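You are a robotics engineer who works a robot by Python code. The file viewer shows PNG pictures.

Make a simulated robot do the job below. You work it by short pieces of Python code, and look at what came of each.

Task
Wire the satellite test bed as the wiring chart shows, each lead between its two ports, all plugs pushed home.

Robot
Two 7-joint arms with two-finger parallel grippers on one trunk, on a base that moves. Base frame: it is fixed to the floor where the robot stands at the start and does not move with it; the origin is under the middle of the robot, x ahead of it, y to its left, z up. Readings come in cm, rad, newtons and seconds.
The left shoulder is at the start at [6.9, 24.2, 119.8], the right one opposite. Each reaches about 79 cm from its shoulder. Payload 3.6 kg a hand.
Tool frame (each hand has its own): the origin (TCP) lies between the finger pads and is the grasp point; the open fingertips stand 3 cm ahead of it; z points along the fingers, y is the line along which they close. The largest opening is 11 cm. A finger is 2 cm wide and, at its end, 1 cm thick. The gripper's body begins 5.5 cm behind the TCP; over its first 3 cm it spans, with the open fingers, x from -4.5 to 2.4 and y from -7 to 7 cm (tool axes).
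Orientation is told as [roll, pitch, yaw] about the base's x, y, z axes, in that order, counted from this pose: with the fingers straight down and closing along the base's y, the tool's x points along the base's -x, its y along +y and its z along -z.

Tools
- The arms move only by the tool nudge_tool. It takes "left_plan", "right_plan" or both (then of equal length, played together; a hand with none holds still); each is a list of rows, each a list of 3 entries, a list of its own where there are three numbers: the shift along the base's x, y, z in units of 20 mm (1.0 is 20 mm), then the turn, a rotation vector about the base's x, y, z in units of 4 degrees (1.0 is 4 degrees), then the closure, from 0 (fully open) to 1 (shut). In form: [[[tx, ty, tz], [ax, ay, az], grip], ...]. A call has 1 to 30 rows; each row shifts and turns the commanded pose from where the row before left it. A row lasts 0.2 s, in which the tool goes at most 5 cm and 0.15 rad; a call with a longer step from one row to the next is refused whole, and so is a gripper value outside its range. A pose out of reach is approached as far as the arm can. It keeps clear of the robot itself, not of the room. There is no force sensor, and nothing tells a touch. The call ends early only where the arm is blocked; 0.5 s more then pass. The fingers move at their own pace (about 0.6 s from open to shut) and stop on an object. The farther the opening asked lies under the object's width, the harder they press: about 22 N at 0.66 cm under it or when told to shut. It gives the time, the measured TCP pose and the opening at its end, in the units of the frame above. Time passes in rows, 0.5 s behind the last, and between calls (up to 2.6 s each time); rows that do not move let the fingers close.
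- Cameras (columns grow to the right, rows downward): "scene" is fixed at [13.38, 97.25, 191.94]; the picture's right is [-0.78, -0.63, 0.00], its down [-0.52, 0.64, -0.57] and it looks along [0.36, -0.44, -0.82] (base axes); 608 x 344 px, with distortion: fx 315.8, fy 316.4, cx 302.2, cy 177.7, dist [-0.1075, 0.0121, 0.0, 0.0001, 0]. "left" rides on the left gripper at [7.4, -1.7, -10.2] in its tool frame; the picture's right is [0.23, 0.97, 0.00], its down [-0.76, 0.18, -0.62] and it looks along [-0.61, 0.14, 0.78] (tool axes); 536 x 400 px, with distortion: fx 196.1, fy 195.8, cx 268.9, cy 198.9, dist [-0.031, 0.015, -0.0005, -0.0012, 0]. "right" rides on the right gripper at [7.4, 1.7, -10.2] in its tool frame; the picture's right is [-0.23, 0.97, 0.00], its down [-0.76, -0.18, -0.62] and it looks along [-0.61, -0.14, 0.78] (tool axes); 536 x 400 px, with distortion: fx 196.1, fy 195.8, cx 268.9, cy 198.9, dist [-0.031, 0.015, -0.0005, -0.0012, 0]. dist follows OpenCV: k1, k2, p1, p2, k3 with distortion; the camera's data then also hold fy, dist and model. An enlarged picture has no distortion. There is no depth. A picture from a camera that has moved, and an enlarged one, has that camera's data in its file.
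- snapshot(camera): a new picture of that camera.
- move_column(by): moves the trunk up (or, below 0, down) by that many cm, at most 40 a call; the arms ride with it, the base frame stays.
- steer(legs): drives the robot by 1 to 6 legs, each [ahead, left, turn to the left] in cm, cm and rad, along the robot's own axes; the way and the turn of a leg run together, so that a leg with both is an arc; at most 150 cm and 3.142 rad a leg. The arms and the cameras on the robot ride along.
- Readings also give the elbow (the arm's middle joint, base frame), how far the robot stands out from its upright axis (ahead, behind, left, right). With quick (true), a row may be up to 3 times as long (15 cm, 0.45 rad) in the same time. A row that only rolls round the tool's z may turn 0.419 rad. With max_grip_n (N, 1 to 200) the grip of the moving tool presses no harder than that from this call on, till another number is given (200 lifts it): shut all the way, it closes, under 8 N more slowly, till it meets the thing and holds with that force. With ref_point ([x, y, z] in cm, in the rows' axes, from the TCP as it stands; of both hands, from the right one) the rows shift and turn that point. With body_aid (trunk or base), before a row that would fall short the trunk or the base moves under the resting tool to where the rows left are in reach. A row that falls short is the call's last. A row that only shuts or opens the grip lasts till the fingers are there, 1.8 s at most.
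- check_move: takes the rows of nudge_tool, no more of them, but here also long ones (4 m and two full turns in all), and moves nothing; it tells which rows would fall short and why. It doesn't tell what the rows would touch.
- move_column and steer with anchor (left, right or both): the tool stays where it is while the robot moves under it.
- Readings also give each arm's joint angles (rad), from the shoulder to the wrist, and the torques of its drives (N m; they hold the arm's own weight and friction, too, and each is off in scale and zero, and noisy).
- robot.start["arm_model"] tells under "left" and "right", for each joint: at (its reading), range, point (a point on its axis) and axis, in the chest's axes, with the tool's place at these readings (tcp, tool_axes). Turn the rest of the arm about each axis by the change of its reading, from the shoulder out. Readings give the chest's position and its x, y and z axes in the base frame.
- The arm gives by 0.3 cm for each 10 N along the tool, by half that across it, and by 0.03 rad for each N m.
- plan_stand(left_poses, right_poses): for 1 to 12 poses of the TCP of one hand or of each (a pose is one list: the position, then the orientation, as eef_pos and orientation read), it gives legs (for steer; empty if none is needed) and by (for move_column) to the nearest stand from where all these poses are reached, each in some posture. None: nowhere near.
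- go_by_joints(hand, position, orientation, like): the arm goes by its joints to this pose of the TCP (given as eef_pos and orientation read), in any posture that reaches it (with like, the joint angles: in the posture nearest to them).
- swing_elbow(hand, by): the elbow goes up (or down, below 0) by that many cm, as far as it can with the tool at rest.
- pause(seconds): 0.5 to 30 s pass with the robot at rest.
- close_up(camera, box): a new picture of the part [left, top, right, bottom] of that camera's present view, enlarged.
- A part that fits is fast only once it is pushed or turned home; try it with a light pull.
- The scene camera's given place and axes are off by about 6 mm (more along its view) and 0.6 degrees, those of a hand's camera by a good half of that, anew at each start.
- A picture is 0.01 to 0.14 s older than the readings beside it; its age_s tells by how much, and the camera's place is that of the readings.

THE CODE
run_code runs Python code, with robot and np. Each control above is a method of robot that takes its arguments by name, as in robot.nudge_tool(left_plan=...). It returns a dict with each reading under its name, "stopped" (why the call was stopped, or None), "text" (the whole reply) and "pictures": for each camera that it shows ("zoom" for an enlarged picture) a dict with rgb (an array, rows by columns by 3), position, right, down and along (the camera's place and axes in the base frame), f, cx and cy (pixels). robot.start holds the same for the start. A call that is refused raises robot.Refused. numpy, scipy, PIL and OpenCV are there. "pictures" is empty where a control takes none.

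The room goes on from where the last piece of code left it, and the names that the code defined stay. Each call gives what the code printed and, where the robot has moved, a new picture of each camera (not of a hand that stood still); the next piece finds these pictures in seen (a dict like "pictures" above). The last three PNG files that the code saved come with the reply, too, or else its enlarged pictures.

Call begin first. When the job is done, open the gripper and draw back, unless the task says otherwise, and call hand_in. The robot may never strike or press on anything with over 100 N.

Request:
begin()

```text
The code runs in /workdir/runs/start0.
time: 0.0
left_eef_pos: [31.02, 38.02, 118.72]
left_orientation: [-0.001, -0.001, 0.001]
left_opening: 11.0
left_joint angles: [0.431, 2.3, -0.056, 2.18, 2.824, -1.691, 0.927]
left_joint torques: [4.32, 7.7, 5.19, -4.09, -0.02, -0.02, 0.0]
left_elbow: [3.61, 47.51, 140.18]
right_eef_pos: [34.28, 5.69, 117.04]
right_orientation: [0.0, 0.002, 0.0]
right_opening: 10.99
right_joint angles: [2.152, 0.058, -1.48, 1.712, -1.761, 1.976, -2.105]
right_joint torques: [13.41, 2.36, 6.08, -1.98, 0.04, -0.08, 0.01]
right_elbow: [34.87, -22.96, 133.61]
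trunk travel left (down, up): [-31.4, 44.9]
robot x, y, heading: [-0.08, -0.03, 0.002]
stands out: [42.4, 32.8, 55.3, 30.2]
chest position: [4.83, -0.04, 120.13]
chest axes: [[0.9907, 0.0, -0.1358], [0.0, 1.0, -0.0002], [0.1358, 0.0002, 0.9907]]
at 0 s; pictures: scene, right, left
```

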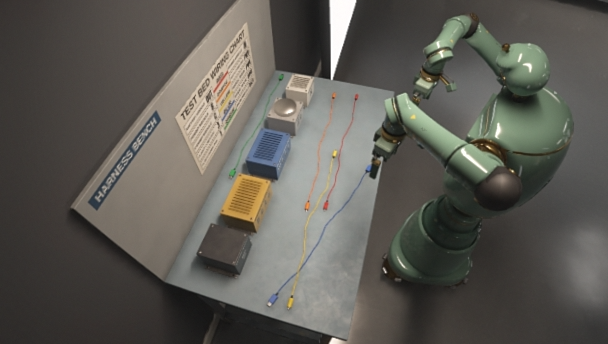

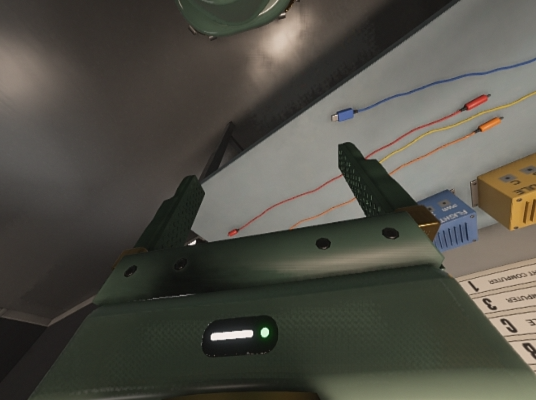

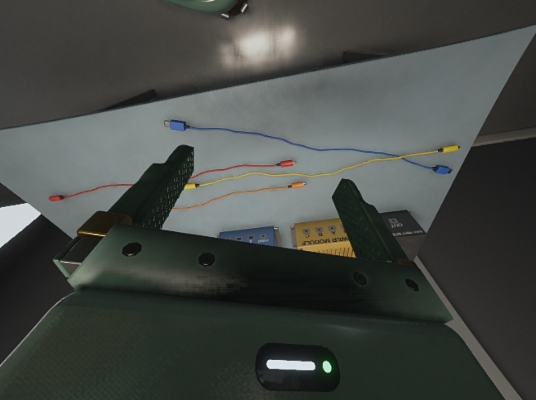

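```python
import numpy as np, cv2
from PIL import Image
print(robot.start.keys())
for k,v in robot.start['pictures'].items():
    print(k,{a:(b if a!='rgb' else b.shape) for a,b in v.items()})
print(robot.start['arm_model'])
r=robot.close_up(camera='scene',box=[160,10,280,190])
Image.fromarray(r['pictures']['zoom']['rgb']).save('a.png')
r=robot.close_up(camera='scene',box=[190,60,380,200])
Image.fromarray(r['pictures']['zoom']['rgb']).save('b.png')
r=robot.close_up(camera='scene',box=[180,170,380,320])
Image.fromarray(r['pictures']['zoom']['rgb']).save('c.png')
print({a:(b if a!='rgb' else b.shape) for a,b in r['pictures']['zoom'].items()})
```

```text
dict_keys(['stopped', 'text', 'time', 'left_eef_pos', 'left_orientation', 'left_opening', 'left_joint angles', 'left_joint torques', 'left_elbow', 'right_eef_pos', 'right_orientation', 'right_opening', 'right_joint angles', 'right_joint torques', 'right_elbow', 'trunk travel left (down, up)', 'robot x, y, heading', 'stands out', 'chest position', 'chest axes', 'pictures', 'arm_model'])
scene {'position': array([ 13.38,  97.25, 191.94]), 'right': array([-0.7776, -0.6287,  0.    ]), 'down': array([-0.5186,  0.6414, -0.5654]), 'along': array([ 0.3555, -0.4397, -0.8248]), 'f': 315.8, 'cx': 302.2, 'cy': 177.7, 'fy': 316.4, 'dist': array([-1.075e-01,  1.210e-02,  0.000e+00,  1.000e-04,  0.000e+00]), 'model': 'radial', 'age_s': 0.073, 'rgb': (344, 608, 3)}
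right {'position': array([ 26.99,   7.49, 127.18]), 'right': array([2.260e-01, 9.741e-01, 1.000e-04]), 'down': array([ 0.7626, -0.177 ,  0.6223]), 'along': array([ 0.6062, -0.1405, -0.7828]), 'f': 196.1, 'cx': 268.9, 'cy': 198.9, 'fy': 195.8, 'dist': array([-0.031 ,  0.015 , -0.0005, -0.0012,  0.    ]), 'model': 'radial', 'age_s': 0.047, 'rgb': (400, 536, 3)}
left {'position': array([ 23.55,  36.39, 128.86]), 'right': array([-0.2282,  0.9736, -0.0011]), 'down': array([0.761 , 0.1791, 0.6236]), 'along': array([ 0.6074,  0.1415, -0.7817]), 'f': 196.1, 'cx': 268.9, 'cy': 198.9, 'fy': 195.8, 'dist': array([-0.031 ,  0.015 , -0.0005, -0.0012,  0.    ]), 'model': 'radial', 'age_s': 0.055, 'rgb': (400, 536, 3)}
{'left': {'at': [0.4311, 2.29982, -0.05672, 2.17974, 2.82342, -1.69087, 0.92677], 'range': [[-1.15192, 2.96706], [-0.40143, 2.56563], [-2.56563, 2.56563], [0.03491, 2.51327], [-2.86234, 2.86234], [-2.86234, 2.86234], [-3.00197, 3.00197]], 'point': [[1.95, 17.34, 0.02], [1.95, 24.15, 0.03], [-0.66, 31.13, 5.69], [-4.05, 47.52, 20.01], [5.28, 45.72, 21.77], [23.26, 37.98, 21.08], [24.01, 37.98, 15.64]], 'axis': [[0.0, -1.0, -0.0002], [0.9083, -0.0001, 0.4183], [0.2786, -0.7457, -0.6052], [0.26, 0.6652, -0.7], [-0.9178, 0.3956, 0.0351], [-0.7542, -0.5208, 0.4], [-0.1373, -0.0008, 0.9905]], 'slides': [False, False, False, False, False, False, False], 'tcp': [25.86, 37.99, 2.26], 'tool_axes': [[-0.9905, -0.0007, -0.1373], [-0.0008, 1.0, 0.0007], [0.1373, 0.0008, -0.9905]]}, 'right': {'at': [2.15269, 0.05829, -1.47934, 1.71182, -1.76104, 1.97571, -2.10574], 'range': [[-1.15192, 2.96706], [-0.40143, 2.56563], [-2.56563, 2.56563], [0.03491, 2.51327], [-2.86234, 2.86234], [-2.86234, 2.86234], [-3.00197, 3.00197]], 'point': [[1.95, -17.39, 0.02], [1.95, -24.19, 0.02], [9.75, -24.74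, 5.15], [27.96, -23.11, 17.46], [29.27, -13.73, 19.37], [26.94, 5.71, 19.96], [27.68, 5.71, 14.51]], 'axis': [[0.0, -1.0, -0.0002], [0.5499, 0.0002, -0.8352], [0.8338, -0.0583, 0.5489], [-0.552, -0.0913, 0.8288], [-0.119, 0.9924, 0.0301], [-0.6709, 0.4416, -0.5957], [0.1347, 0.0006, -0.9909]], 'slides': [False, False, False, False, False, False, False], 'tcp': [29.5, 5.72, 1.13], 'tool_axes': [[-0.9909, -0.0001, -0.1347], [-0.0002, 1.0, 0.0006], [0.1347, 0.0006, -0.9909]]}}
{'position': array([ 13.38,  97.25, 191.94]), 'right': array([-0.7776, -0.6287,  0.    ]), 'down': array([-0.5186,  0.6414, -0.5654]), 'along': array([ 0.3555, -0.4397, -0.8248]), 'f': 701.1, 'cx': 356.1, 'cy': 17.3, 'age_s': 0.073, 'rgb': (346, 608, 3)}
at 0 s; pictures: a.png, b.png, c.png
```

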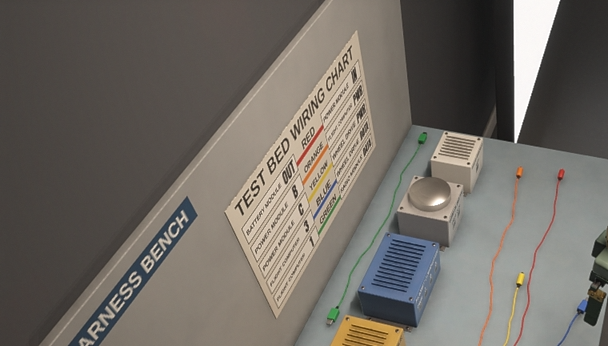

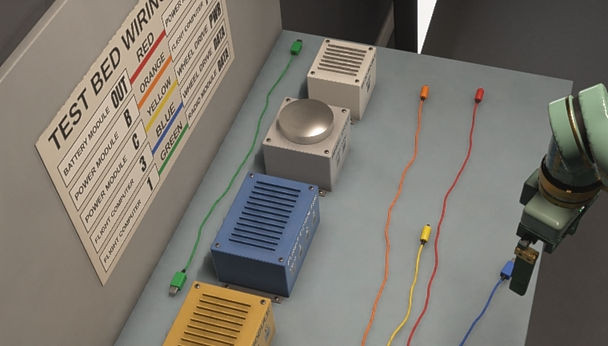

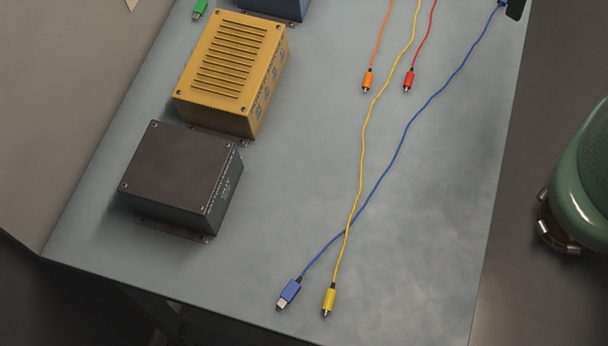

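```python
from scipy.spatial.transform import Rotation as Rot
def zoom(cam,box,name=None):
    r=robot.close_up(camera=cam,box=[int(b) for b in box])
    p=r['pictures']['zoom']
    if name: Image.fromarray(p['rgb']).save(name)
    return p
def Kd(p):
    K=np.array([[p['f'],0,p['cx']],[0,p.get('fy',p['f']),p['cy']],[0,0,1]],float)
    d=np.array(p.get('dist',np.zeros(5)),float)
    return K,d
def Rcam(p):
    R=np.array([p['right'],p['down'],p['along']],float)
    u,s,vt=np.linalg.svd(R); return u@vt
def ray(p,uv):
    K,d=Kd(p)
    n=cv2.undistortPointsIter(np.array([[uv]],float),K,d,None,None,(3,50,1e-9))[0,0]
    v=Rcam(p).T@np.array([n[0],n[1],1]); return np.array(p['position'],float),v/np.linalg.norm(v)
def proj(p,X):
    K,d=Kd(p); X=np.atleast_2d(np.array(X,float))
    Xc=(X-p['position'])@Rcam(p).T
    return cv2.projectPoints(Xc,np.zeros(3),np.zeros(3),K,d)[0][:,0].squeeze()
def onplane(p,uv,val,ax=2):
    o,v=ray(p,uv); return o+v*(val-o[ax])/v[ax]
def tri(obs):
    A=np.zeros((3,3));b=np.zeros(3);rs=[]
    for p,uv in obs:
        o,v=ray(p,uv);M=np.eye(3)-np.outer(v,v);A+=M;b+=M@o;rs.append((o,M))
    X=np.linalg.solve(A,b)
    return X,[round(float(np.linalg.norm(M@(X-o))),2) for o,M in rs]
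np.set_printoptions(precision=2,suppress=True)
zoom('scene',[170,20,270,120],'a.png')
zoom('scene',[170,80,270,180],'b.png')
S=robot.start['pictures']
print(tri([(S['scene'],(369,168)),(S['left'],(177,125)),(S['right'],(345,115))]))
print(tri([(S['scene'],(326,206)),(S['left'],(287,163)),(S['right'],(477,101))]))
print(tri([(S['scene'],(308,206)),(S['left'],(297,185)),(S['right'],(490,124))]))
print(tri([(S['scene'],(357,97)),(S['left'],(56,198)),(S['right'],(234,232))]))
print(tri([(S['scene'],(291,302)),(S['left'],(450,149))]))
print(tri([(S['scene'],(273,299)),(S['left'],(442,169))]))
```

```text
(array([40.88, 19.98, 86.54]), [0.6, 0.52, 0.3])
(array([44.25, 45.38, 86.13]), [0.6, 0.67, 0.38])
(array([49.64, 49.71, 86.34]), [0.67, 0.7, 0.42])
(array([ 67.72, -12.36,  87.83]), [0.25, 0.56, 0.33])
(array([31.6 , 81.17, 86.98]), [0.6, 0.6])
(array([36.74, 84.04, 86.44]), [0.5, 0.5])
at 0 s; pictures: a.png, b.png
```

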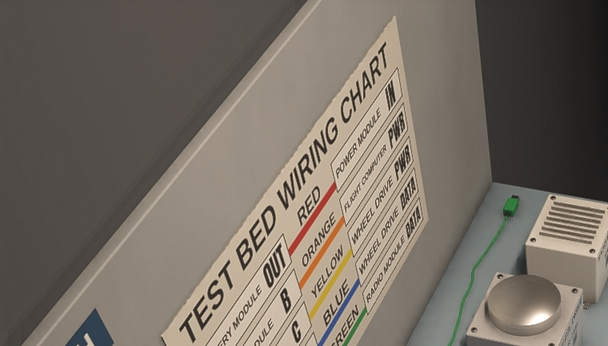

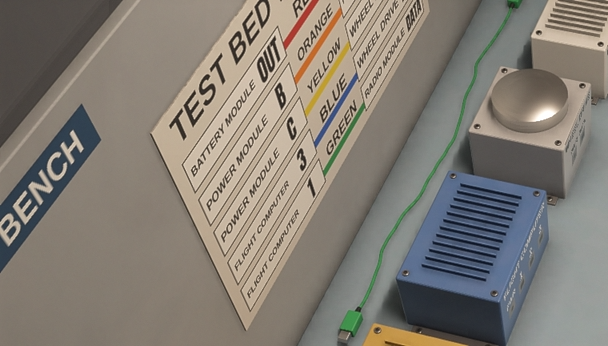

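```python
sc=S['scene']
for n,uv in dict(tfl=(351,339),tfr=(394,92),tbr=(275,70),tbl=(166,281),tf_mid=(375,189),green1=(233,173),green2=(281,77),orange2=(333,96),red2=(357,97),yel2=(335,153),
   bat_fl=(238,277),bat_fr=(250,250),pw_fl=(256,235),pw_fr=(268,195),fc_fl=(279,182),fc_fr=(290,146),wd_fl=(296,136),wd_fr=(302,113),rad_fl=(307,105),rad_fr=(312,86)).items():
    print(n,onplane(sc,uv,85.8))
big=cv2.resize(sc['rgb'],None,fx=2,fy=2,interpolation=cv2.INTER_CUBIC)
Image.fromarray(big).save('a.png')
zoom('scene',[195,160,290,290],'b.png')
zoom('scene',[240,65,330,190],'c.png')
```

```text
tfl [ 9.46 78.11 85.8 ]
tfr [ 55.97 -30.06  85.8 ]
tbr [114.9   -4.91  85.8 ]
tbl [ 68.47 103.21  85.8 ]
tf_mid [33.04 26.61 85.8 ]
green1 [82.88 56.85 85.8 ]
green2 [108.38  -2.41  85.8 ]
orange2 [78.24 -7.47 85.8 ]
red2 [ 68.52 -14.53  85.8 ]
yel2 [56.23 21.75 85.8 ]
bat_fl [50.42 86.11 85.8 ]
bat_fr [54.01 76.47 85.8 ]
pw_fl [56.33 70.9  85.8 ]
pw_fr [64.41 55.53 85.8 ]
fc_fl [65.09 48.2  85.8 ]
fc_fr [73.85 30.96 85.8 ]
wd_fl [75.53 24.8  85.8 ]
wd_fr [82.65 11.72 85.8 ]
rad_fl [84.24  5.89 85.8 ]
rad_fr [91.1  -6.89 85.8 ]
at 0 s; pictures: a.png, b.png, c.png
```

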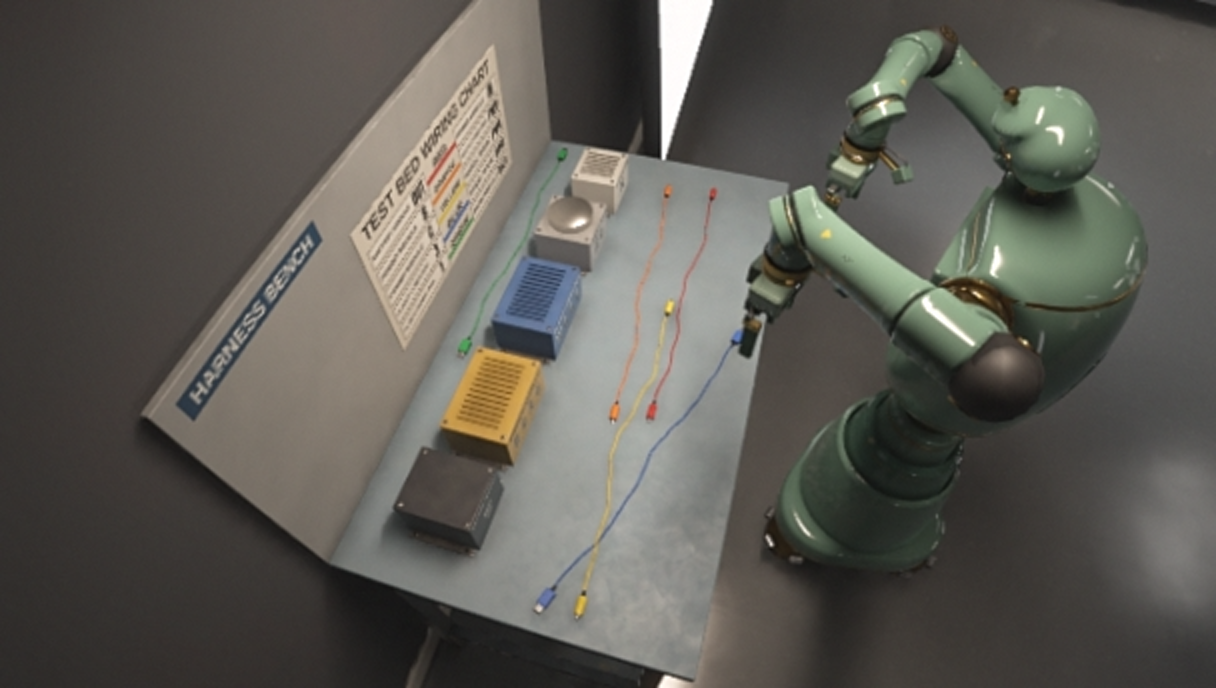

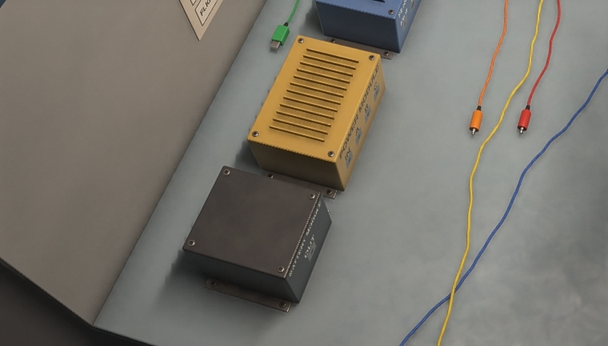

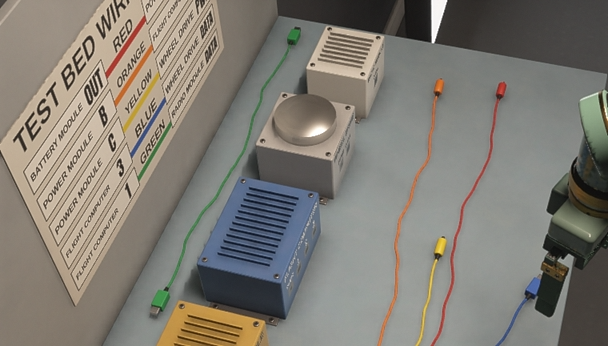

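```python
TH=np.radians(23.3)
def setbench(th):
    global TH,B
    TH=th; B=Rot.from_euler('z',TH).as_matrix()
setbench(TH)
def b2w(p): return np.array(p,float)@B.T
def w2b(p): return np.array(p,float)@B
R0=np.diag([-1.,1,-1])
def rpy2R(o): return Rot.from_euler('xyz',o).as_matrix()@R0
def R2rpy(R): return Rot.from_matrix(R@R0.T).as_euler('xyz')
ST=dict(robot.start)
def upd(r):
    global ST
    ST={**ST,**{k:v for k,v in r.items() if k!='pictures'}}
    if r.get('stopped'): print('STOPPED:',r['stopped'])
    return r
def pose(h): return np.array(ST[h+'_eef_pos'],float),rpy2R(ST[h+'_orientation'])
def show():
    for h in ('left','right'):
        p,R=pose(h); Rb=B.T@R
        print(h,'uvz',w2b(p),'rpy(b) deg',np.degrees(R2rpy(Rb)),'open',ST[h+'_opening'],'elbow',w2b(ST[h+'_elbow']),'q',np.array(ST[h+'_joint angles']))
    x=ST['robot x, y, heading']
    print('t',ST['time'],'base',w2b([x[0],x[1],0])[:2],round(np.degrees(x[2]-TH),2),'chest',w2b(ST['chest position']),'trunk',ST['trunk travel left (down, up)'],'out',ST['stands out'])
r=upd(robot.steer(legs=[[0,0,0.405],[0,9,0]]))
print(r['text']); show()
```

```text
time: 2.3
left_eef_pos: [10.18, 55.66, 118.6]
left_orientation: [-0.002, 0.0, 0.401]
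left_opening: 11.0
left_joint angles: [0.429, 2.3, -0.056, 2.178, 2.824, -1.691, 0.925]
left_joint torques: [4.75, 7.9, 5.56, -3.91, 0.07, 0.01, -0.05]
left_elbow: [-18.78, 53.36, 140.26]
right_eef_pos: [25.92, 27.19, 117.07]
right_orientation: [-0.004, 0.003, 0.402]
right_opening: 10.99
right_joint angles: [2.152, 0.058, -1.48, 1.71, -1.761, 1.976, -2.107]
right_joint torques: [13.64, 2.68, 6.19, -2.35, 0.06, 0.01, -0.05]
right_elbow: [37.99, 0.85, 133.53]
trunk travel left (down, up): [-31.4, 44.9]
robot x, y, heading: [-3.33, 8.25, 0.393]
stands out: [42.4, 31.9, 55.7, 29.9]
chest position: [0.92, 10.35, 120.04]
chest axes: [[0.9126, 0.3856, -0.1358], [-0.3896, 0.921, -0.003], [0.1239, 0.0557, 0.9907]]
left uvz [ 31.37  47.09 118.6 ] rpy(b) deg [-0.11  0.   -0.32] open 11.0 elbow [  3.86  56.44 140.26] q [ 0.43  2.3  -0.06  2.18  2.82 -1.69  0.93]
right uvz [ 34.56  14.72 117.07] rpy(b) deg [-0.23  0.17 -0.27] open 10.99 elbow [ 35.23 -14.25 133.53] q [ 2.15  0.06 -1.48  1.71 -1.76  1.98 -2.11]
t 2.3 base [0.2  8.89] -0.78 chest [  4.94   9.14 120.04] trunk [-31.4, 44.9] out [42.4, 31.9, 55.7, 29.9]
at 2 s; pictures: scene, right, left
```

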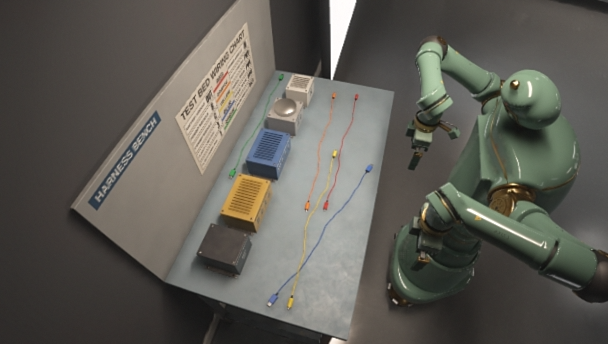

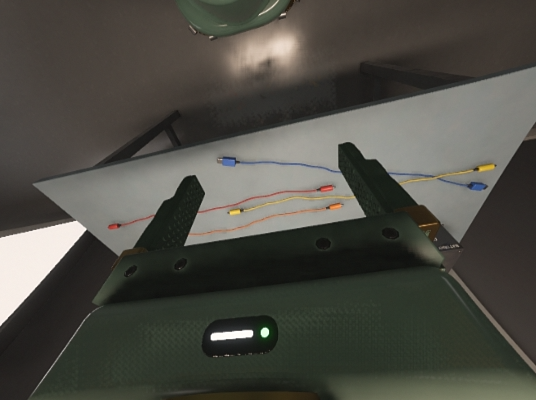

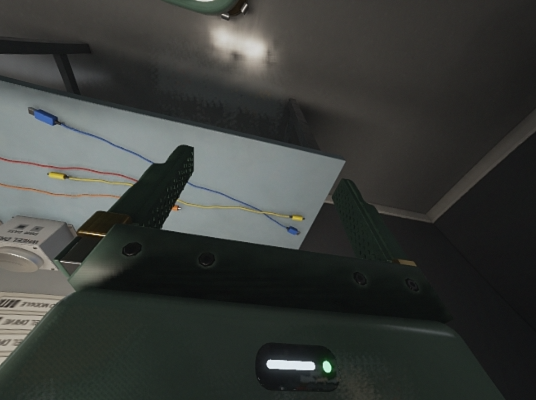

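```python
GRIP={'left':0.0,'right':0.0}
def Rb(roll=0,pitch=0,yaw=0):
    "tool orientation in world from bench-frame rpy in degrees"
    return B@rpy2R(np.radians([roll,pitch,yaw]))
def rows_to(p0,Ra,p1,R1,g,step=3.0,rstep=0.12,n=None):
    d=np.array(p1,float)-p0; rv=Rot.from_matrix(R1@Ra.T).as_rotvec()
    if n is None: n=max(1,int(np.ceil(max(np.linalg.norm(d)/step,np.linalg.norm(rv)/rstep))))
    return [[(d/n/2).tolist(),(np.degrees(rv)/n/4).tolist(),float(g)] for _ in range(n)]
def plan(h,wps,g=None,step=3.0,rstep=0.12):
    p,R=pose(h); rows=[]
    g=GRIP[h] if g is None else g
    for wp in wps:
        p1=b2w(wp[0]) if wp[0] is not None else p; R1=wp[1] if len(wp)>1 and wp[1] is not None else R
        rows+=rows_to(p,R,p1,R1,g,step,rstep); p,R=p1,R1
    return rows
def run(h,rows,**kw):
    r=None
    for i in range(0,len(rows),30):
        r=upd(robot.nudge_tool(**{h+'_plan':rows[i:i+30]},**kw))
        if r.get('stopped'): break
    GRIP[h]=rows[-1][2]
    return r
def mv(h,p=None,R=None,g=None,step=3.0,rstep=0.12,**kw):
    return run(h,plan(h,[(p,R)],g,step,rstep),**kw)
def chk(h,wps):
    rows=plan(h,wps,step=4.9,rstep=0.149)
    if len(rows)>30: rows=plan(h,wps,step=15,rstep=0.45)
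    r=robot.check_move(**{h+'_plan':rows}); print(h,len(rows),r['text']); return r
def flip(p):
    q=dict(p); H,W=p['rgb'].shape[:2]
    q['rgb']=np.ascontiguousarray(p['rgb'][::-1,::-1]); q['right']=-np.array(p['right']); q['down']=-np.array(p['down'])
    q['cx']=W-1-p['cx']; q['cy']=H-1-p['cy']
    if 'dist' in p:
        d=np.array(p['dist'],float).copy(); d[2:4]*=-1; q['dist']=d
    return q
def save(p,name,s=1):
    im=p['rgb'] if isinstance(p,dict) else p
    if s!=1: im=cv2.resize(im,None,fx=s,fy=s,interpolation=cv2.INTER_CUBIC)
    Image.fromarray(im).save(name)
def snap(h):
    r=robot.snapshot(camera=h); return r['pictures'][h]
chk('left',[((55,40,104),Rb(0,-40,0))])
chk('right',[((55,-5,104),Rb(0,-40,0))])
print(robot.plan_stand(left_poses=[list(b2w((76,40,92)))+list(R2rpy(Rb(0,-30,0)))],right_poses=[list(b2w((76,-10,92)))+list(R2rpy(Rb(0,-30,0)))])['text'])
```

```text
left 6 every row is in reach
right 7 every row is in reach
legs: [[15.0, 0.0, 0.0]]
by: 0.0
at 2 s; pictures: scene
```

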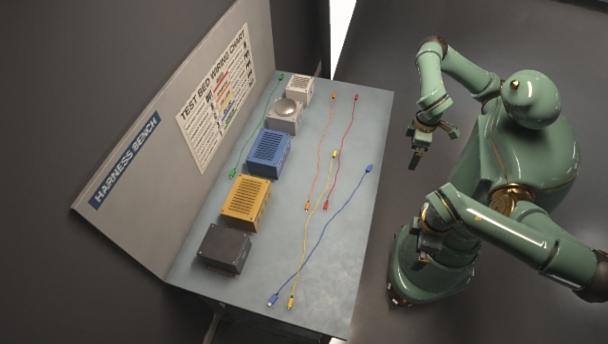

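```python
r=upd(robot.steer(legs=[[12,0,0]]))
mv('left',(62,38,104),Rb(0,-40,0))
mv('right',(62,-8,104),Rb(0,-40,0))
show()
L1=flip(snap('left'));R1=flip(snap('right'))
save(L1,'a.png',2);save(R1,'b.png',2)
```

```text
left uvz [ 62.16  37.98 103.91] rpy(b) deg [  0.06 -39.76   0.08] open 11.0 elbow [ 33.92  56.58 134.31] q [-0.52  2.25  0.41  2.25  1.15 -0.89  1.8 ]
right uvz [ 61.89  -7.94 104.12] rpy(b) deg [ -0.11 -40.16   0.19] open 10.99 elbow [ 42.14 -35.24 126.09] q [ 2.02  0.76 -1.95  2.23 -2.66  1.51 -1.96]
t 9.3 base [12.04  9.03] -0.44 chest [ 16.99   8.73 119.84] trunk [-31.4, 44.9] out [52.8, 32.5, 55.6, 50.8]
at 9 s; pictures: scene, right, left, a.png, b.png
```

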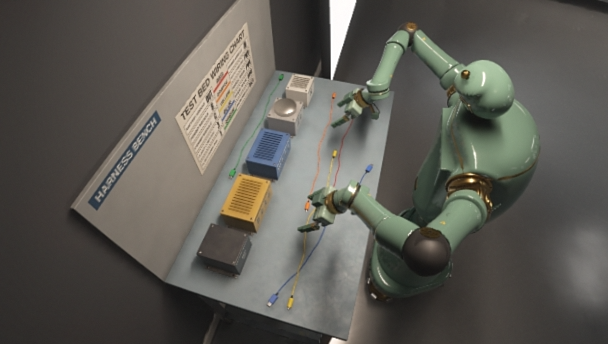

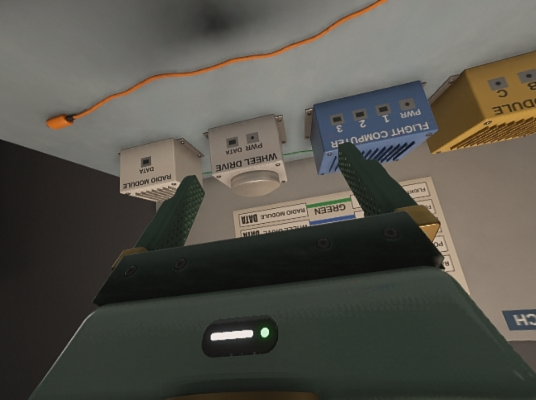

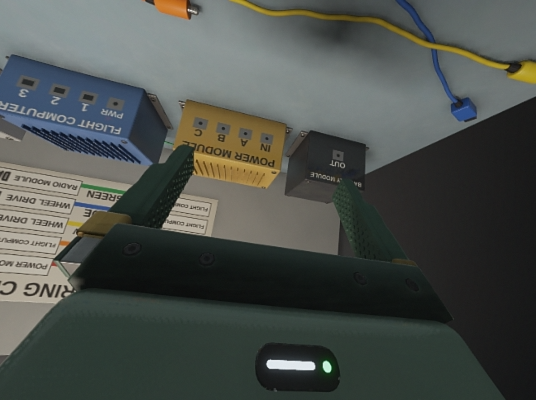

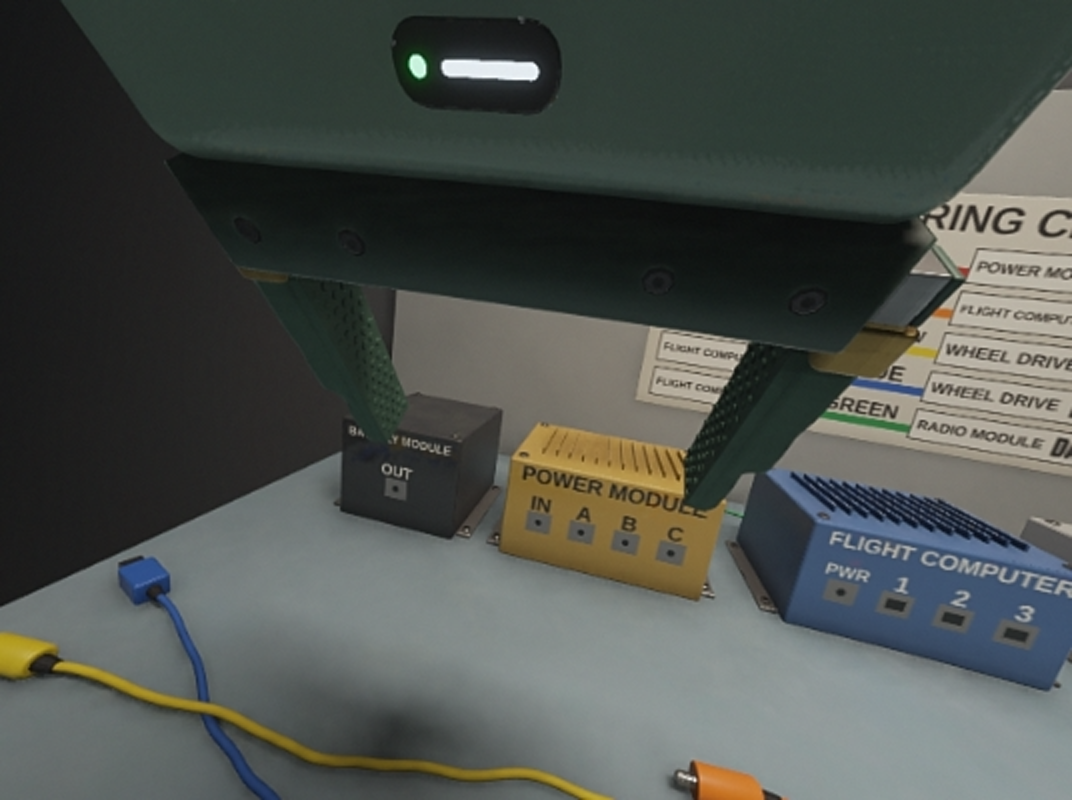

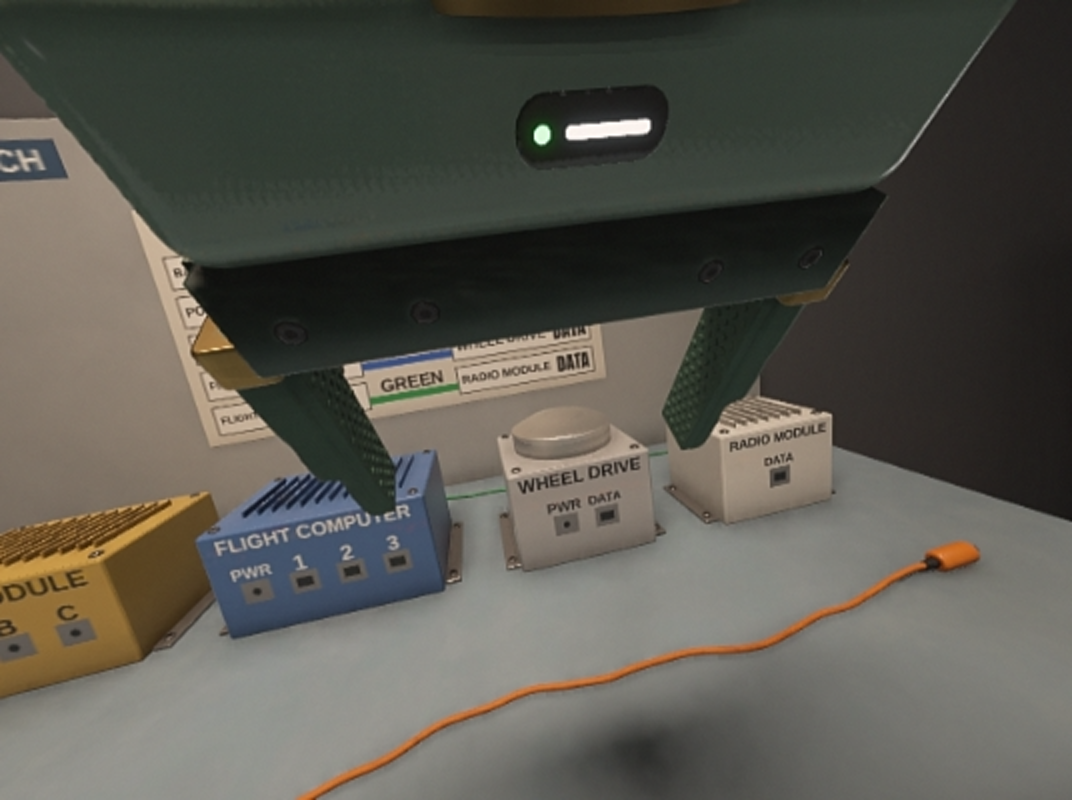

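```python
def zat(h,X,half=45,name=None,base=None):
    "enlarged upright picture about bench point X"
    p=base or snap(h)
    uv=proj(p,b2w(X)); H,W=p['rgb'].shape[:2]
    hw=half; hh=half*H/W
    cx=np.clip(uv[0],hw,W-hw); cy=np.clip(uv[1],hh,H-hh)
    z=zoom(h,[round(cx-hw),round(cy-hh),round(cx+hw),round(cy+hh)])
    if h!='scene': z=flip(z)
    if name: save(z,name)
    return z
P={}
for n,a,b in [('PWR',(841,592),(257,591)),('1',(895,604),(304,581)),('2',(953,619),(351,570)),('3',(1015,635),(397,561)),('C',(670,553),(76,632)),('B',(625,543),(15,648))]:
    X,e=tri([(L1,np.array(a)/2-.25),(R1,np.array(b)/2-.25)]); print(n,w2b(X),e); P[n]=w2b(X)
z1=zat('right',(P['1']+P['2'])/2,55,'a.png')
z2=zat('left',P['B'],55,'b.png')
z3=flip(zoom('right',[130,100,280,200]));save(z3,'c.png')
```

```text
PWR [81.18 13.94 88.96] [0.04, 0.04]
1 [81.02 10.2  89.04] [0.07, 0.07]
2 [80.9   6.4  89.08] [0.0, 0.0]
3 [80.81  2.63 89.04] [0.01, 0.01]
C [81.68 27.21 88.78] [0.04, 0.04]
B [81.76 31.03 88.71] [0.06, 0.06]
at 9 s; pictures: a.png, b.png, c.png
```

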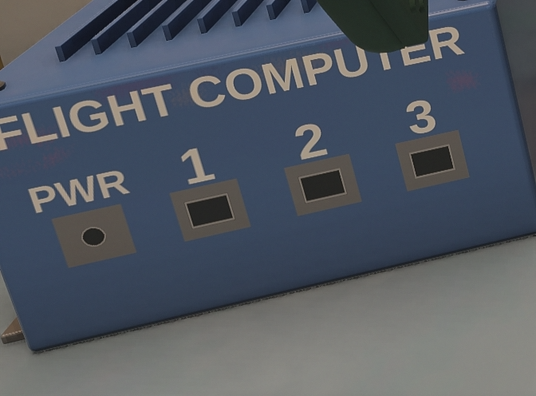

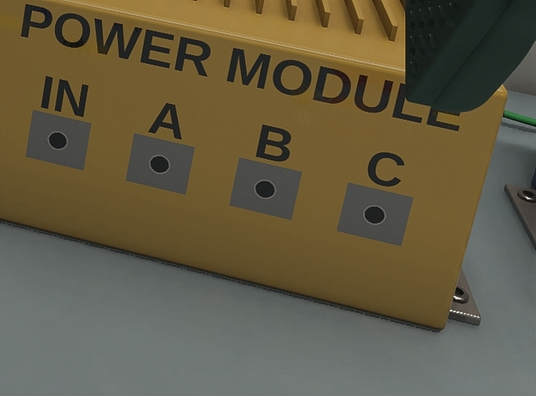

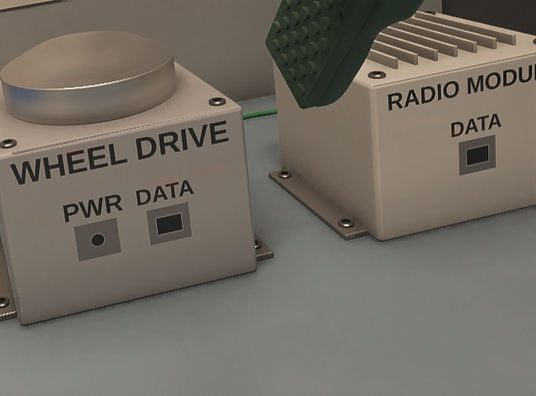

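```python
def onu(p,uv,u):
    o,v=ray(p,uv); o=w2b(o); v=w2b(v); return o+v*(u-o[0])/v[0]
def onz(p,uv,z): return w2b(onplane(p,uv,z))
P={'fcP':P['PWR'],'fc1':P['1'],'fc2':P['2'],'fc3':P['3'],'pwC':P['C'],'pwB':P['B']}
for n,p,uv in [('pwA',L1,(581,532)),('pwI',L1,(538,522)),('bat',L1,(395,488)),('wdP',R1,(567,523)),('wdD',R1,(608,515)),('rad',R1,(780,475))]:
    P[n]=onz(p,np.array(uv)/2-.25,88.9); print(n,P[n])
def rectify(p,O,e1,e2,w,h,res):
    "O,e1,e2 in bench frame; image x along e1, y along e2"
    xs=np.arange(-w,w+1e-9,res); ys=np.arange(-h,h+1e-9,res)
    G=np.array(O)+xs[None,:,None]*np.array(e1)+ys[:,None,None]*np.array(e2)
    uv=proj(p,b2w(G.reshape(-1,3))).reshape(len(ys),len(xs),2).astype(np.float32)
    im=cv2.remap(p['rgb'],uv[...,0],uv[...,1],cv2.INTER_CUBIC,borderValue=(255,0,255))
    return im,G,uv
def findport(p,X,isrect):
    res=0.02
    im,G,uv=rectify(p,X,(0,-1,0),(0,0,-1),2.0,2.0,res)
    g=cv2.cvtColor(im,cv2.COLOR_RGB2GRAY).astype(np.float32)
    n=int(1.0/res); yy,xx=np.mgrid[-n:n+1,-n:n+1]*res
    if isrect: T=np.where((abs(xx)<0.68)&(abs(yy)<0.45),0.,1.)
    else: T=np.where(np.hypot(xx,yy)<0.35,0.,1.)
    T=cv2.GaussianBlur(T.astype(np.float32),(0,0),1.5)
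    m=cv2.matchTemplate(g,T,cv2.TM_CCOEFF_NORMED)
    _,sc,_,loc=cv2.minMaxLoc(m); c=np.array(loc)+n
    sub=g[c[1]-n:c[1]+n+1,c[0]-n:c[0]+n+1]
    lo=np.median(sub[T<0.1]); hi=np.median(sub[T>0.9])
    w=np.clip((hi-(hi-lo)*0.3-sub)/((hi-lo)*0.4+1e-6),0,1)
    mask=((abs(xx)<0.85)&(abs(yy)<0.65)) if isrect else (np.hypot(xx,yy)<0.55)
    w=w*mask
    cx=(w*xx).sum()/w.sum()/res+c[0]; cy=(w*yy).sum()/w.sum()/res+c[1]
    Xn=np.array(X)+np.array([0,-(cx*res-2.0),-(cy*res-2.0)])
    vis=im.copy(); cv2.drawMarker(vis,(int(round(cx)),int(round(cy))),(255,0,0),cv2.MARKER_CROSS,14,1)
    return proj(p,b2w(Xn)),sc,w.sum()*res*res,vis
ISRECT=lambda n:n in('fc1','fc2','fc3','wdD','rad')
def tile(ims,nc):
    ims=list(ims); h=max(i.shape[0] for i in ims); w=max(i.shape[1] for i in ims)
    ims=[np.pad(i,((0,h-i.shape[0]),(0,w-i.shape[1]),(0,0))) for i in ims]
    while len(ims)%nc: ims.append(np.zeros_like(ims[0]))
    return np.vstack([np.hstack(ims[i:i+nc]) for i in range(0,len(ims),nc)])
OBS=[]; VIEW=[0]
def observe(h,names,tag=0):
    base=snap(h); vs=[]; VIEW[0]+=1
    tp,tR=pose(h) if h!='scene' else (None,None)
    for n in names:
        uv=proj(base,b2w(P[n])); d=(b2w(P[n])-base['position'])
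        if d@base['along']<=0.55*np.linalg.norm(d) or not(15<uv[0]<520 and 15<uv[1]<235): continue
        z=zat(h,P[n],45,base=base)
        q,sc,ar,vis=findport(z,P[n],ISRECT(n))
        ok=sc>0.7
        cv2.putText(vis,f'{n} {sc:.2f} {ar:.2f}',(2,14),0,0.5,(0,255,0) if ok else (255,0,0),1); vs.append(vis)
        if ok: OBS.append(dict(h=h,n=n,view=VIEW[0],tag=tag,cam={k:v for k,v in z.items() if k!='rgb'},uv=q,tp=tp,tR=tR))
    return vs
import time; t=time.time()
v=observe('left',['bat','pwI','pwA','pwB','pwC','fcP','fc1','fc2','fc3'])+observe('right',['pwC','fcP','fc1','fc2','fc3','wdP','wdD','rad'])
print(time.time()-t)
save(tile(v,6),'a.png')
```

```text
pwA [81.73 34.92 88.9 ]
pwI [81.79 38.81 88.9 ]
bat [82.03 52.9  88.9 ]
wdP [ 80.99 -12.2   88.9 ]
wdD [ 80.76 -15.97  88.9 ]
rad [ 80.72 -33.55  88.9 ]
23.104180812835693
at 9 s; pictures: a.png
```

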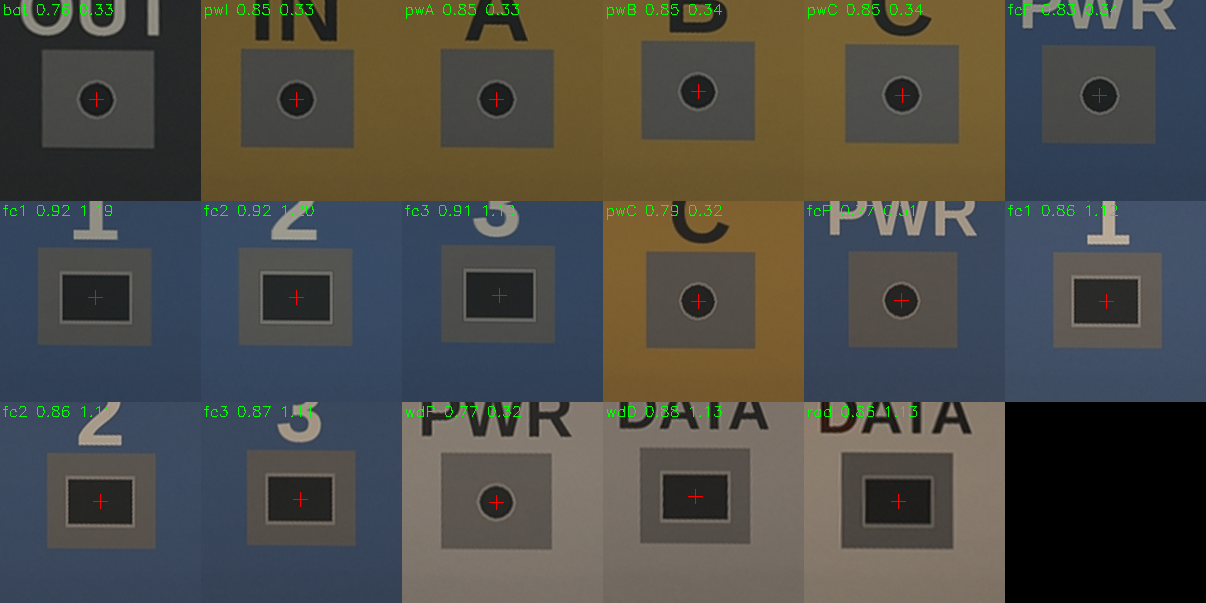

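```python
vs=[]
for p,o,names in [((70,47,96),(0,-35,0),['bat','pwI','pwB','pwC']),((69,40,97),(0,-50,25),['bat','pwI','pwB','pwC']),((69,38,97),(20,-35,0),['bat','pwI','pwC','fcP']),
                  ((69,30,97),(-20,-35,0),['bat','pwI','pwC','fcP']),((70,24,95),(0,-25,-25),['pwI','pwC','fcP','fc1','fc3']),((72,20,95),(0,-35,0),['pwB','pwC','fcP','fc1','fc3'])]:
    r=mv('left',p,Rb(*o)); 
    pp,RR=pose('left'); print(w2b(pp),np.degrees(R2rpy(B.T@RR)),np.array(ST['left_joint angles']))
    vs+=observe('left',names)
save(tile(vs,7),'a.png')
```

```text
[69.9  47.   96.19] [ -0.06 -35.24   0.02] [-0.79  2.31  0.33  1.75  1.27 -0.45  1.31]
[68.87 40.07 97.01] [ -0.   -49.79  24.66] [-0.99  2.43  0.62  1.98  0.99 -1.29  2.48]
[69.04 37.9  96.83] [ 20.05 -35.01   0.36] [-1.02  2.52  0.7   1.85  1.33 -1.28  1.94]
[68.83 30.09 96.95] [-20.11 -35.47  -0.27] [-1.05  2.33  0.75  1.85  1.23 -0.45  1.38]
[69.93 24.55 95.48] [ -1.2  -25.95 -23.24] [-1.    2.58  0.84  1.74  1.72 -0.78  1.01]
[70.76 22.94 95.38] [ -0.34 -29.11 -14.13] [-1.18  2.56  1.06  1.74  1.5  -1.02  1.37]
at 18 s; pictures: scene, left, a.png
```

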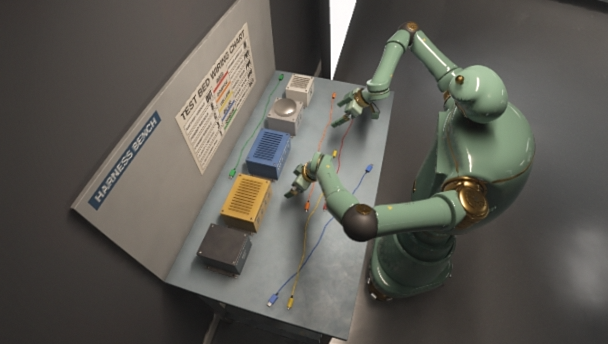

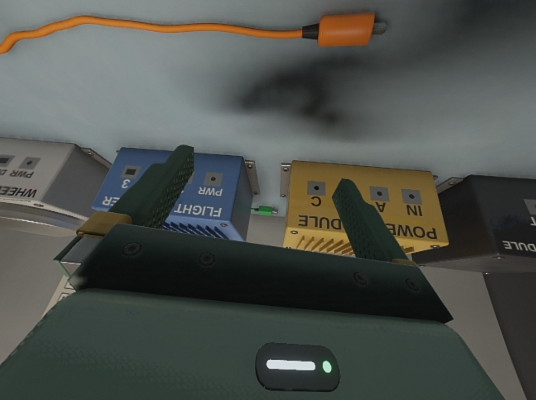

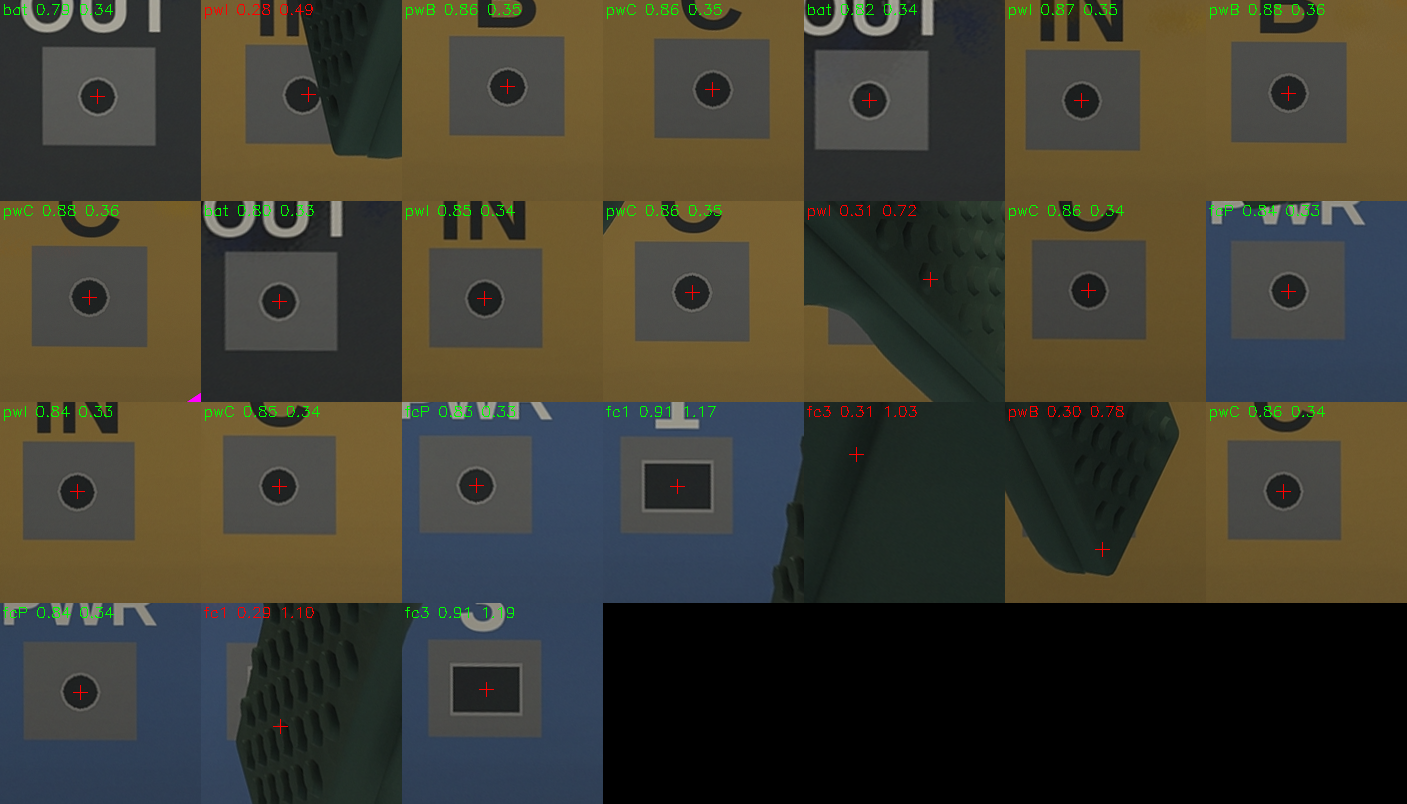

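```python
print(r['text'])
AM=robot.start['arm_model']
def fk(h,q,chest=None,full=False):
    m=AM[h]; T=np.eye(4); pts=[]
    for i in range(7):
        a=np.array(m['axis'][i]); a=a/np.linalg.norm(a); c=np.array(m['point'][i])
        pts.append((T@np.r_[c,1])[:3])
        Ri=Rot.from_rotvec(a*(q[i]-m['at'][i])).as_matrix(); Ti=np.eye(4); Ti[:3,:3]=Ri; Ti[:3,3]=c-Ri@c
        T=T@Ti
    p=(T@np.r_[m['tcp'],1])[:3]; R=T[:3,:3]@np.array(m['tool_axes']).T
    cp,cR=chest if chest is not None else (np.array(ST['chest position']),np.array(ST['chest axes']).T)
    if full: return cp+cR@p,cR@R,[cp+cR@x for x in pts]
    return cp+cR@p,cR@R
for h in('left','right'):
    p,R=fk(h,ST[h+'_joint angles']); print(p-pose(h)[0],np.degrees(Rot.from_matrix(R@pose(h)[1].T).as_rotvec()))
q=ST['right_joint angles']
for h in('left','right'):
    p,R,pts=fk(h,q,full=True); print(w2b(p),np.degrees(R2rpy(B.T@R)),w2b(pts[3]))
from scipy.optimize import least_squares
RNG=np.array(AM['left']['range'])
def ik(h,p,R,q0,chest=None,w=0.02):
    mid=RNG.mean(1); hr=(RNG[:,1]-RNG[:,0])/2
    def f(q):
        a,b=fk(h,q,chest); return np.r_[(a-b2w(p)),30*Rot.from_matrix(b@R.T).as_rotvec(),w*10*((q-mid)/hr)**3]
    s=least_squares(f,np.clip(q0,RNG[:,0]+.01,RNG[:,1]-.01),bounds=(RNG[:,0],RNG[:,1]))
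    return s.x,np.linalg.norm(s.fun[:6]),np.min(np.minimum(s.x-RNG[:,0],RNG[:,1]-s.x))
rng=np.random.default_rng(0)
def iks(h,p,R,n=30,chest=None):
    out=[]
    for i in range(n):
        q,e,m=ik(h,p,R,rng.uniform(RNG[:,0],RNG[:,1]),chest)
        if e<0.2 and not any(np.abs(q-o[0]).max()<0.2 for o in out): out.append((q,m))
    for q,m in sorted(out,key=lambda o:-o[1]): print(q,round(m,2),'elbow',w2b(fk(h,q,chest,True)[2][3]))
    return out
o=iks('left',(70,25,95),Rb(0,-30,0))
```

```text
time: 17.6
left_eef_pos: [55.92, 49.06, 95.38]
left_orientation: [-0.006, -0.508, 0.16]
left_opening: 11.0
left_joint angles: [-1.18, 2.562, 1.065, 1.738, 1.503, -1.021, 1.374]
left_joint torques: [15.16, 0.99, 7.61, -1.28, -0.41, 0.16, -0.01]
left_elbow: [24.23, 62.3, 122.66]
left hand out of reach, approached as far as the arm can: row 2 (row 2: joint 1, 2 at its end (1 is at the shoulder); short by 0.6 cm and 0.052 rad)
right_eef_pos: [59.8, 17.1, 104.11]
right_orientation: [0.0, -0.703, 0.409]
right_opening: 10.99
right_joint angles: [2.126, 0.756, -1.979, 2.253, -2.587, 1.494, -1.946]
right_joint torques: [13.02, -2.04, 6.32, -0.51, -0.64, -0.32, 0.05]
right_elbow: [52.77, -15.42, 126.14]
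left joints allow a turn about the tool's z of: [4.363, -1.571]
trunk travel left (down, up): [-28.8, 47.5]
robot x, y, heading: [7.49, 13.06, 0.399]
stands out: [62.4, 32.5, 46.6, 50.8]
chest position: [12.54, 15.01, 117.91]
chest axes: [[0.9106, 0.3836, -0.1539], [-0.3883, 0.9215, -0.0001], [0.1418, 0.0598, 0.9881]]
[-0.08  0.04  0.  ] [-0.11 -0.08  0.15]
[ 0.03 -0.06  0.11] [-0.08  0.05 -0.09]
[ 61.93  24.93 104.22] [  0.1  -40.22  -1.  ] [ 42.75  52.22 126.14]
[ 61.69  -8.02 104.22] [ -0.07 -40.2    0.08] [ 42.08 -35.02 126.14]
[ 1.39  0.65 -1.32  1.79  1.37 -1.71  1.64] 0.72 elbow [ 44.99  49.36 109.5 ]
[ 1.9   0.61 -2.    1.79 -2.39  1.24 -2.1 ] 0.48 elbow [ 46.57  48.42 121.21]
[ 0.72 -0.1  -0.15  1.79  2.17  2.34  2.41] 0.3 elbow [38.58 29.16 93.02]
[-1.15  2.57  1.02  1.79  1.45 -1.14  1.73] 0.0 elbow [ 46.65  47.65 123.36]
[-1.15  2.57  1.02  1.79 -2.32  1.14 -2.03] 0.0 elbow [ 46.65  47.65 123.36]
at 18 s; pictures: none, as the robot has not moved
```

```python
def gbj(h,p,R,like=None):
    kw=dict(hand=h,position=list(map(float,b2w(p))),orientation=list(map(float,R2rpy(R))))
    if like is not None: kw['like']=[float(x) for x in like]
    return upd(robot.go_by_joints(**kw))
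mv('left',(62,38,104),Rb(0,-40,0))
mv('left',(60,42,118),Rb(0,-40,0))
show()
q,e,m=ik('left',(60,42,118),Rb(0,-40,0),np.array(ST['right_joint angles'])); print(q,e,m)
try:
    r=gbj('left',(60,42,118),Rb(0,-40,0),q); print(r['text'])
except robot.Refused as e: print(e)
show()
```

```text
left uvz [ 60.1   41.77 118.37] rpy(b) deg [  0.06 -40.22  -0.27] open 11.0 elbow [ 26.99  61.58 128.31] q [-0.3   1.91  0.85  2.18  1.91 -1.46  1.34]
right uvz [ 61.82  -8.05 104.17] rpy(b) deg [ -0.06 -40.16   0.25] open 10.99 elbow [ 41.96 -35.07 126.14] q [ 2.12  0.76 -1.98  2.25 -2.6   1.49 -1.94]
t 21.0 base [12.04  9.02] -0.44 chest [ 17.49   8.75 118.1 ] trunk [-29.3, 47.0] out [52.7, 32.5, 60.2, 50.7]
[ 2.21  1.31 -1.58  2.18 -2.27  1.72 -2.79] 0.0014150344853859575 0.2163754587543143
time: 26.1
left_eef_pos: [38.42, 62.35, 118.0]
left_orientation: [0.002, -0.701, 0.405]
left_opening: 11.0
left_joint angles: [1.81, 1.307, -1.248, 2.196, -2.386, 1.758, -2.8]
left_joint torques: [8.27, -0.49, 7.32, -1.08, -0.48, -0.57, 0.04]
left_elbow: [2.84, 68.99, 122.39]
right_eef_pos: [59.86, 17.11, 104.21]
right_orientation: [-0.001, -0.701, 0.411]
right_opening: 10.99
right_joint angles: [1.963, 0.761, -1.929, 2.22, -2.693, 1.515, -1.97]
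right_joint torques: [13.1, -1.74, 6.12, -0.28, -0.65, -0.29, 0.0]
right_elbow: [52.27, -15.66, 125.96]
trunk travel left (down, up): [-29.3, 47.0]
robot x, y, heading: [7.49, 13.05, 0.399]
stands out: [52.7, 32.5, 60.5, 50.8]
chest position: [11.67, 14.61, 120.67]
chest axes: [[0.9137, 0.385, -0.1299], [-0.3883, 0.9215, -0.0001], [0.1197, 0.0505, 0.9915]]
left uvz [ 59.95  42.07 118.  ] rpy(b) deg [  0.11 -40.16  -0.1 ] open 11.0 elbow [ 29.9   62.24 122.39] q [ 1.81  1.31 -1.25  2.2  -2.39  1.76 -2.8 ]
right uvz [ 61.75  -7.96 104.21] rpy(b) deg [ -0.06 -40.16   0.25] open 10.99 elbow [ 41.81 -35.06 125.96] q [ 1.96  0.76 -1.93  2.22 -2.69  1.51 -1.97]
t 26.1 base [12.04  9.02] -0.44 chest [ 16.5    8.8  120.67] trunk [-29.3, 47.0] out [52.7, 32.5, 60.5, 50.8]
at 26 s; pictures: scene, left
```

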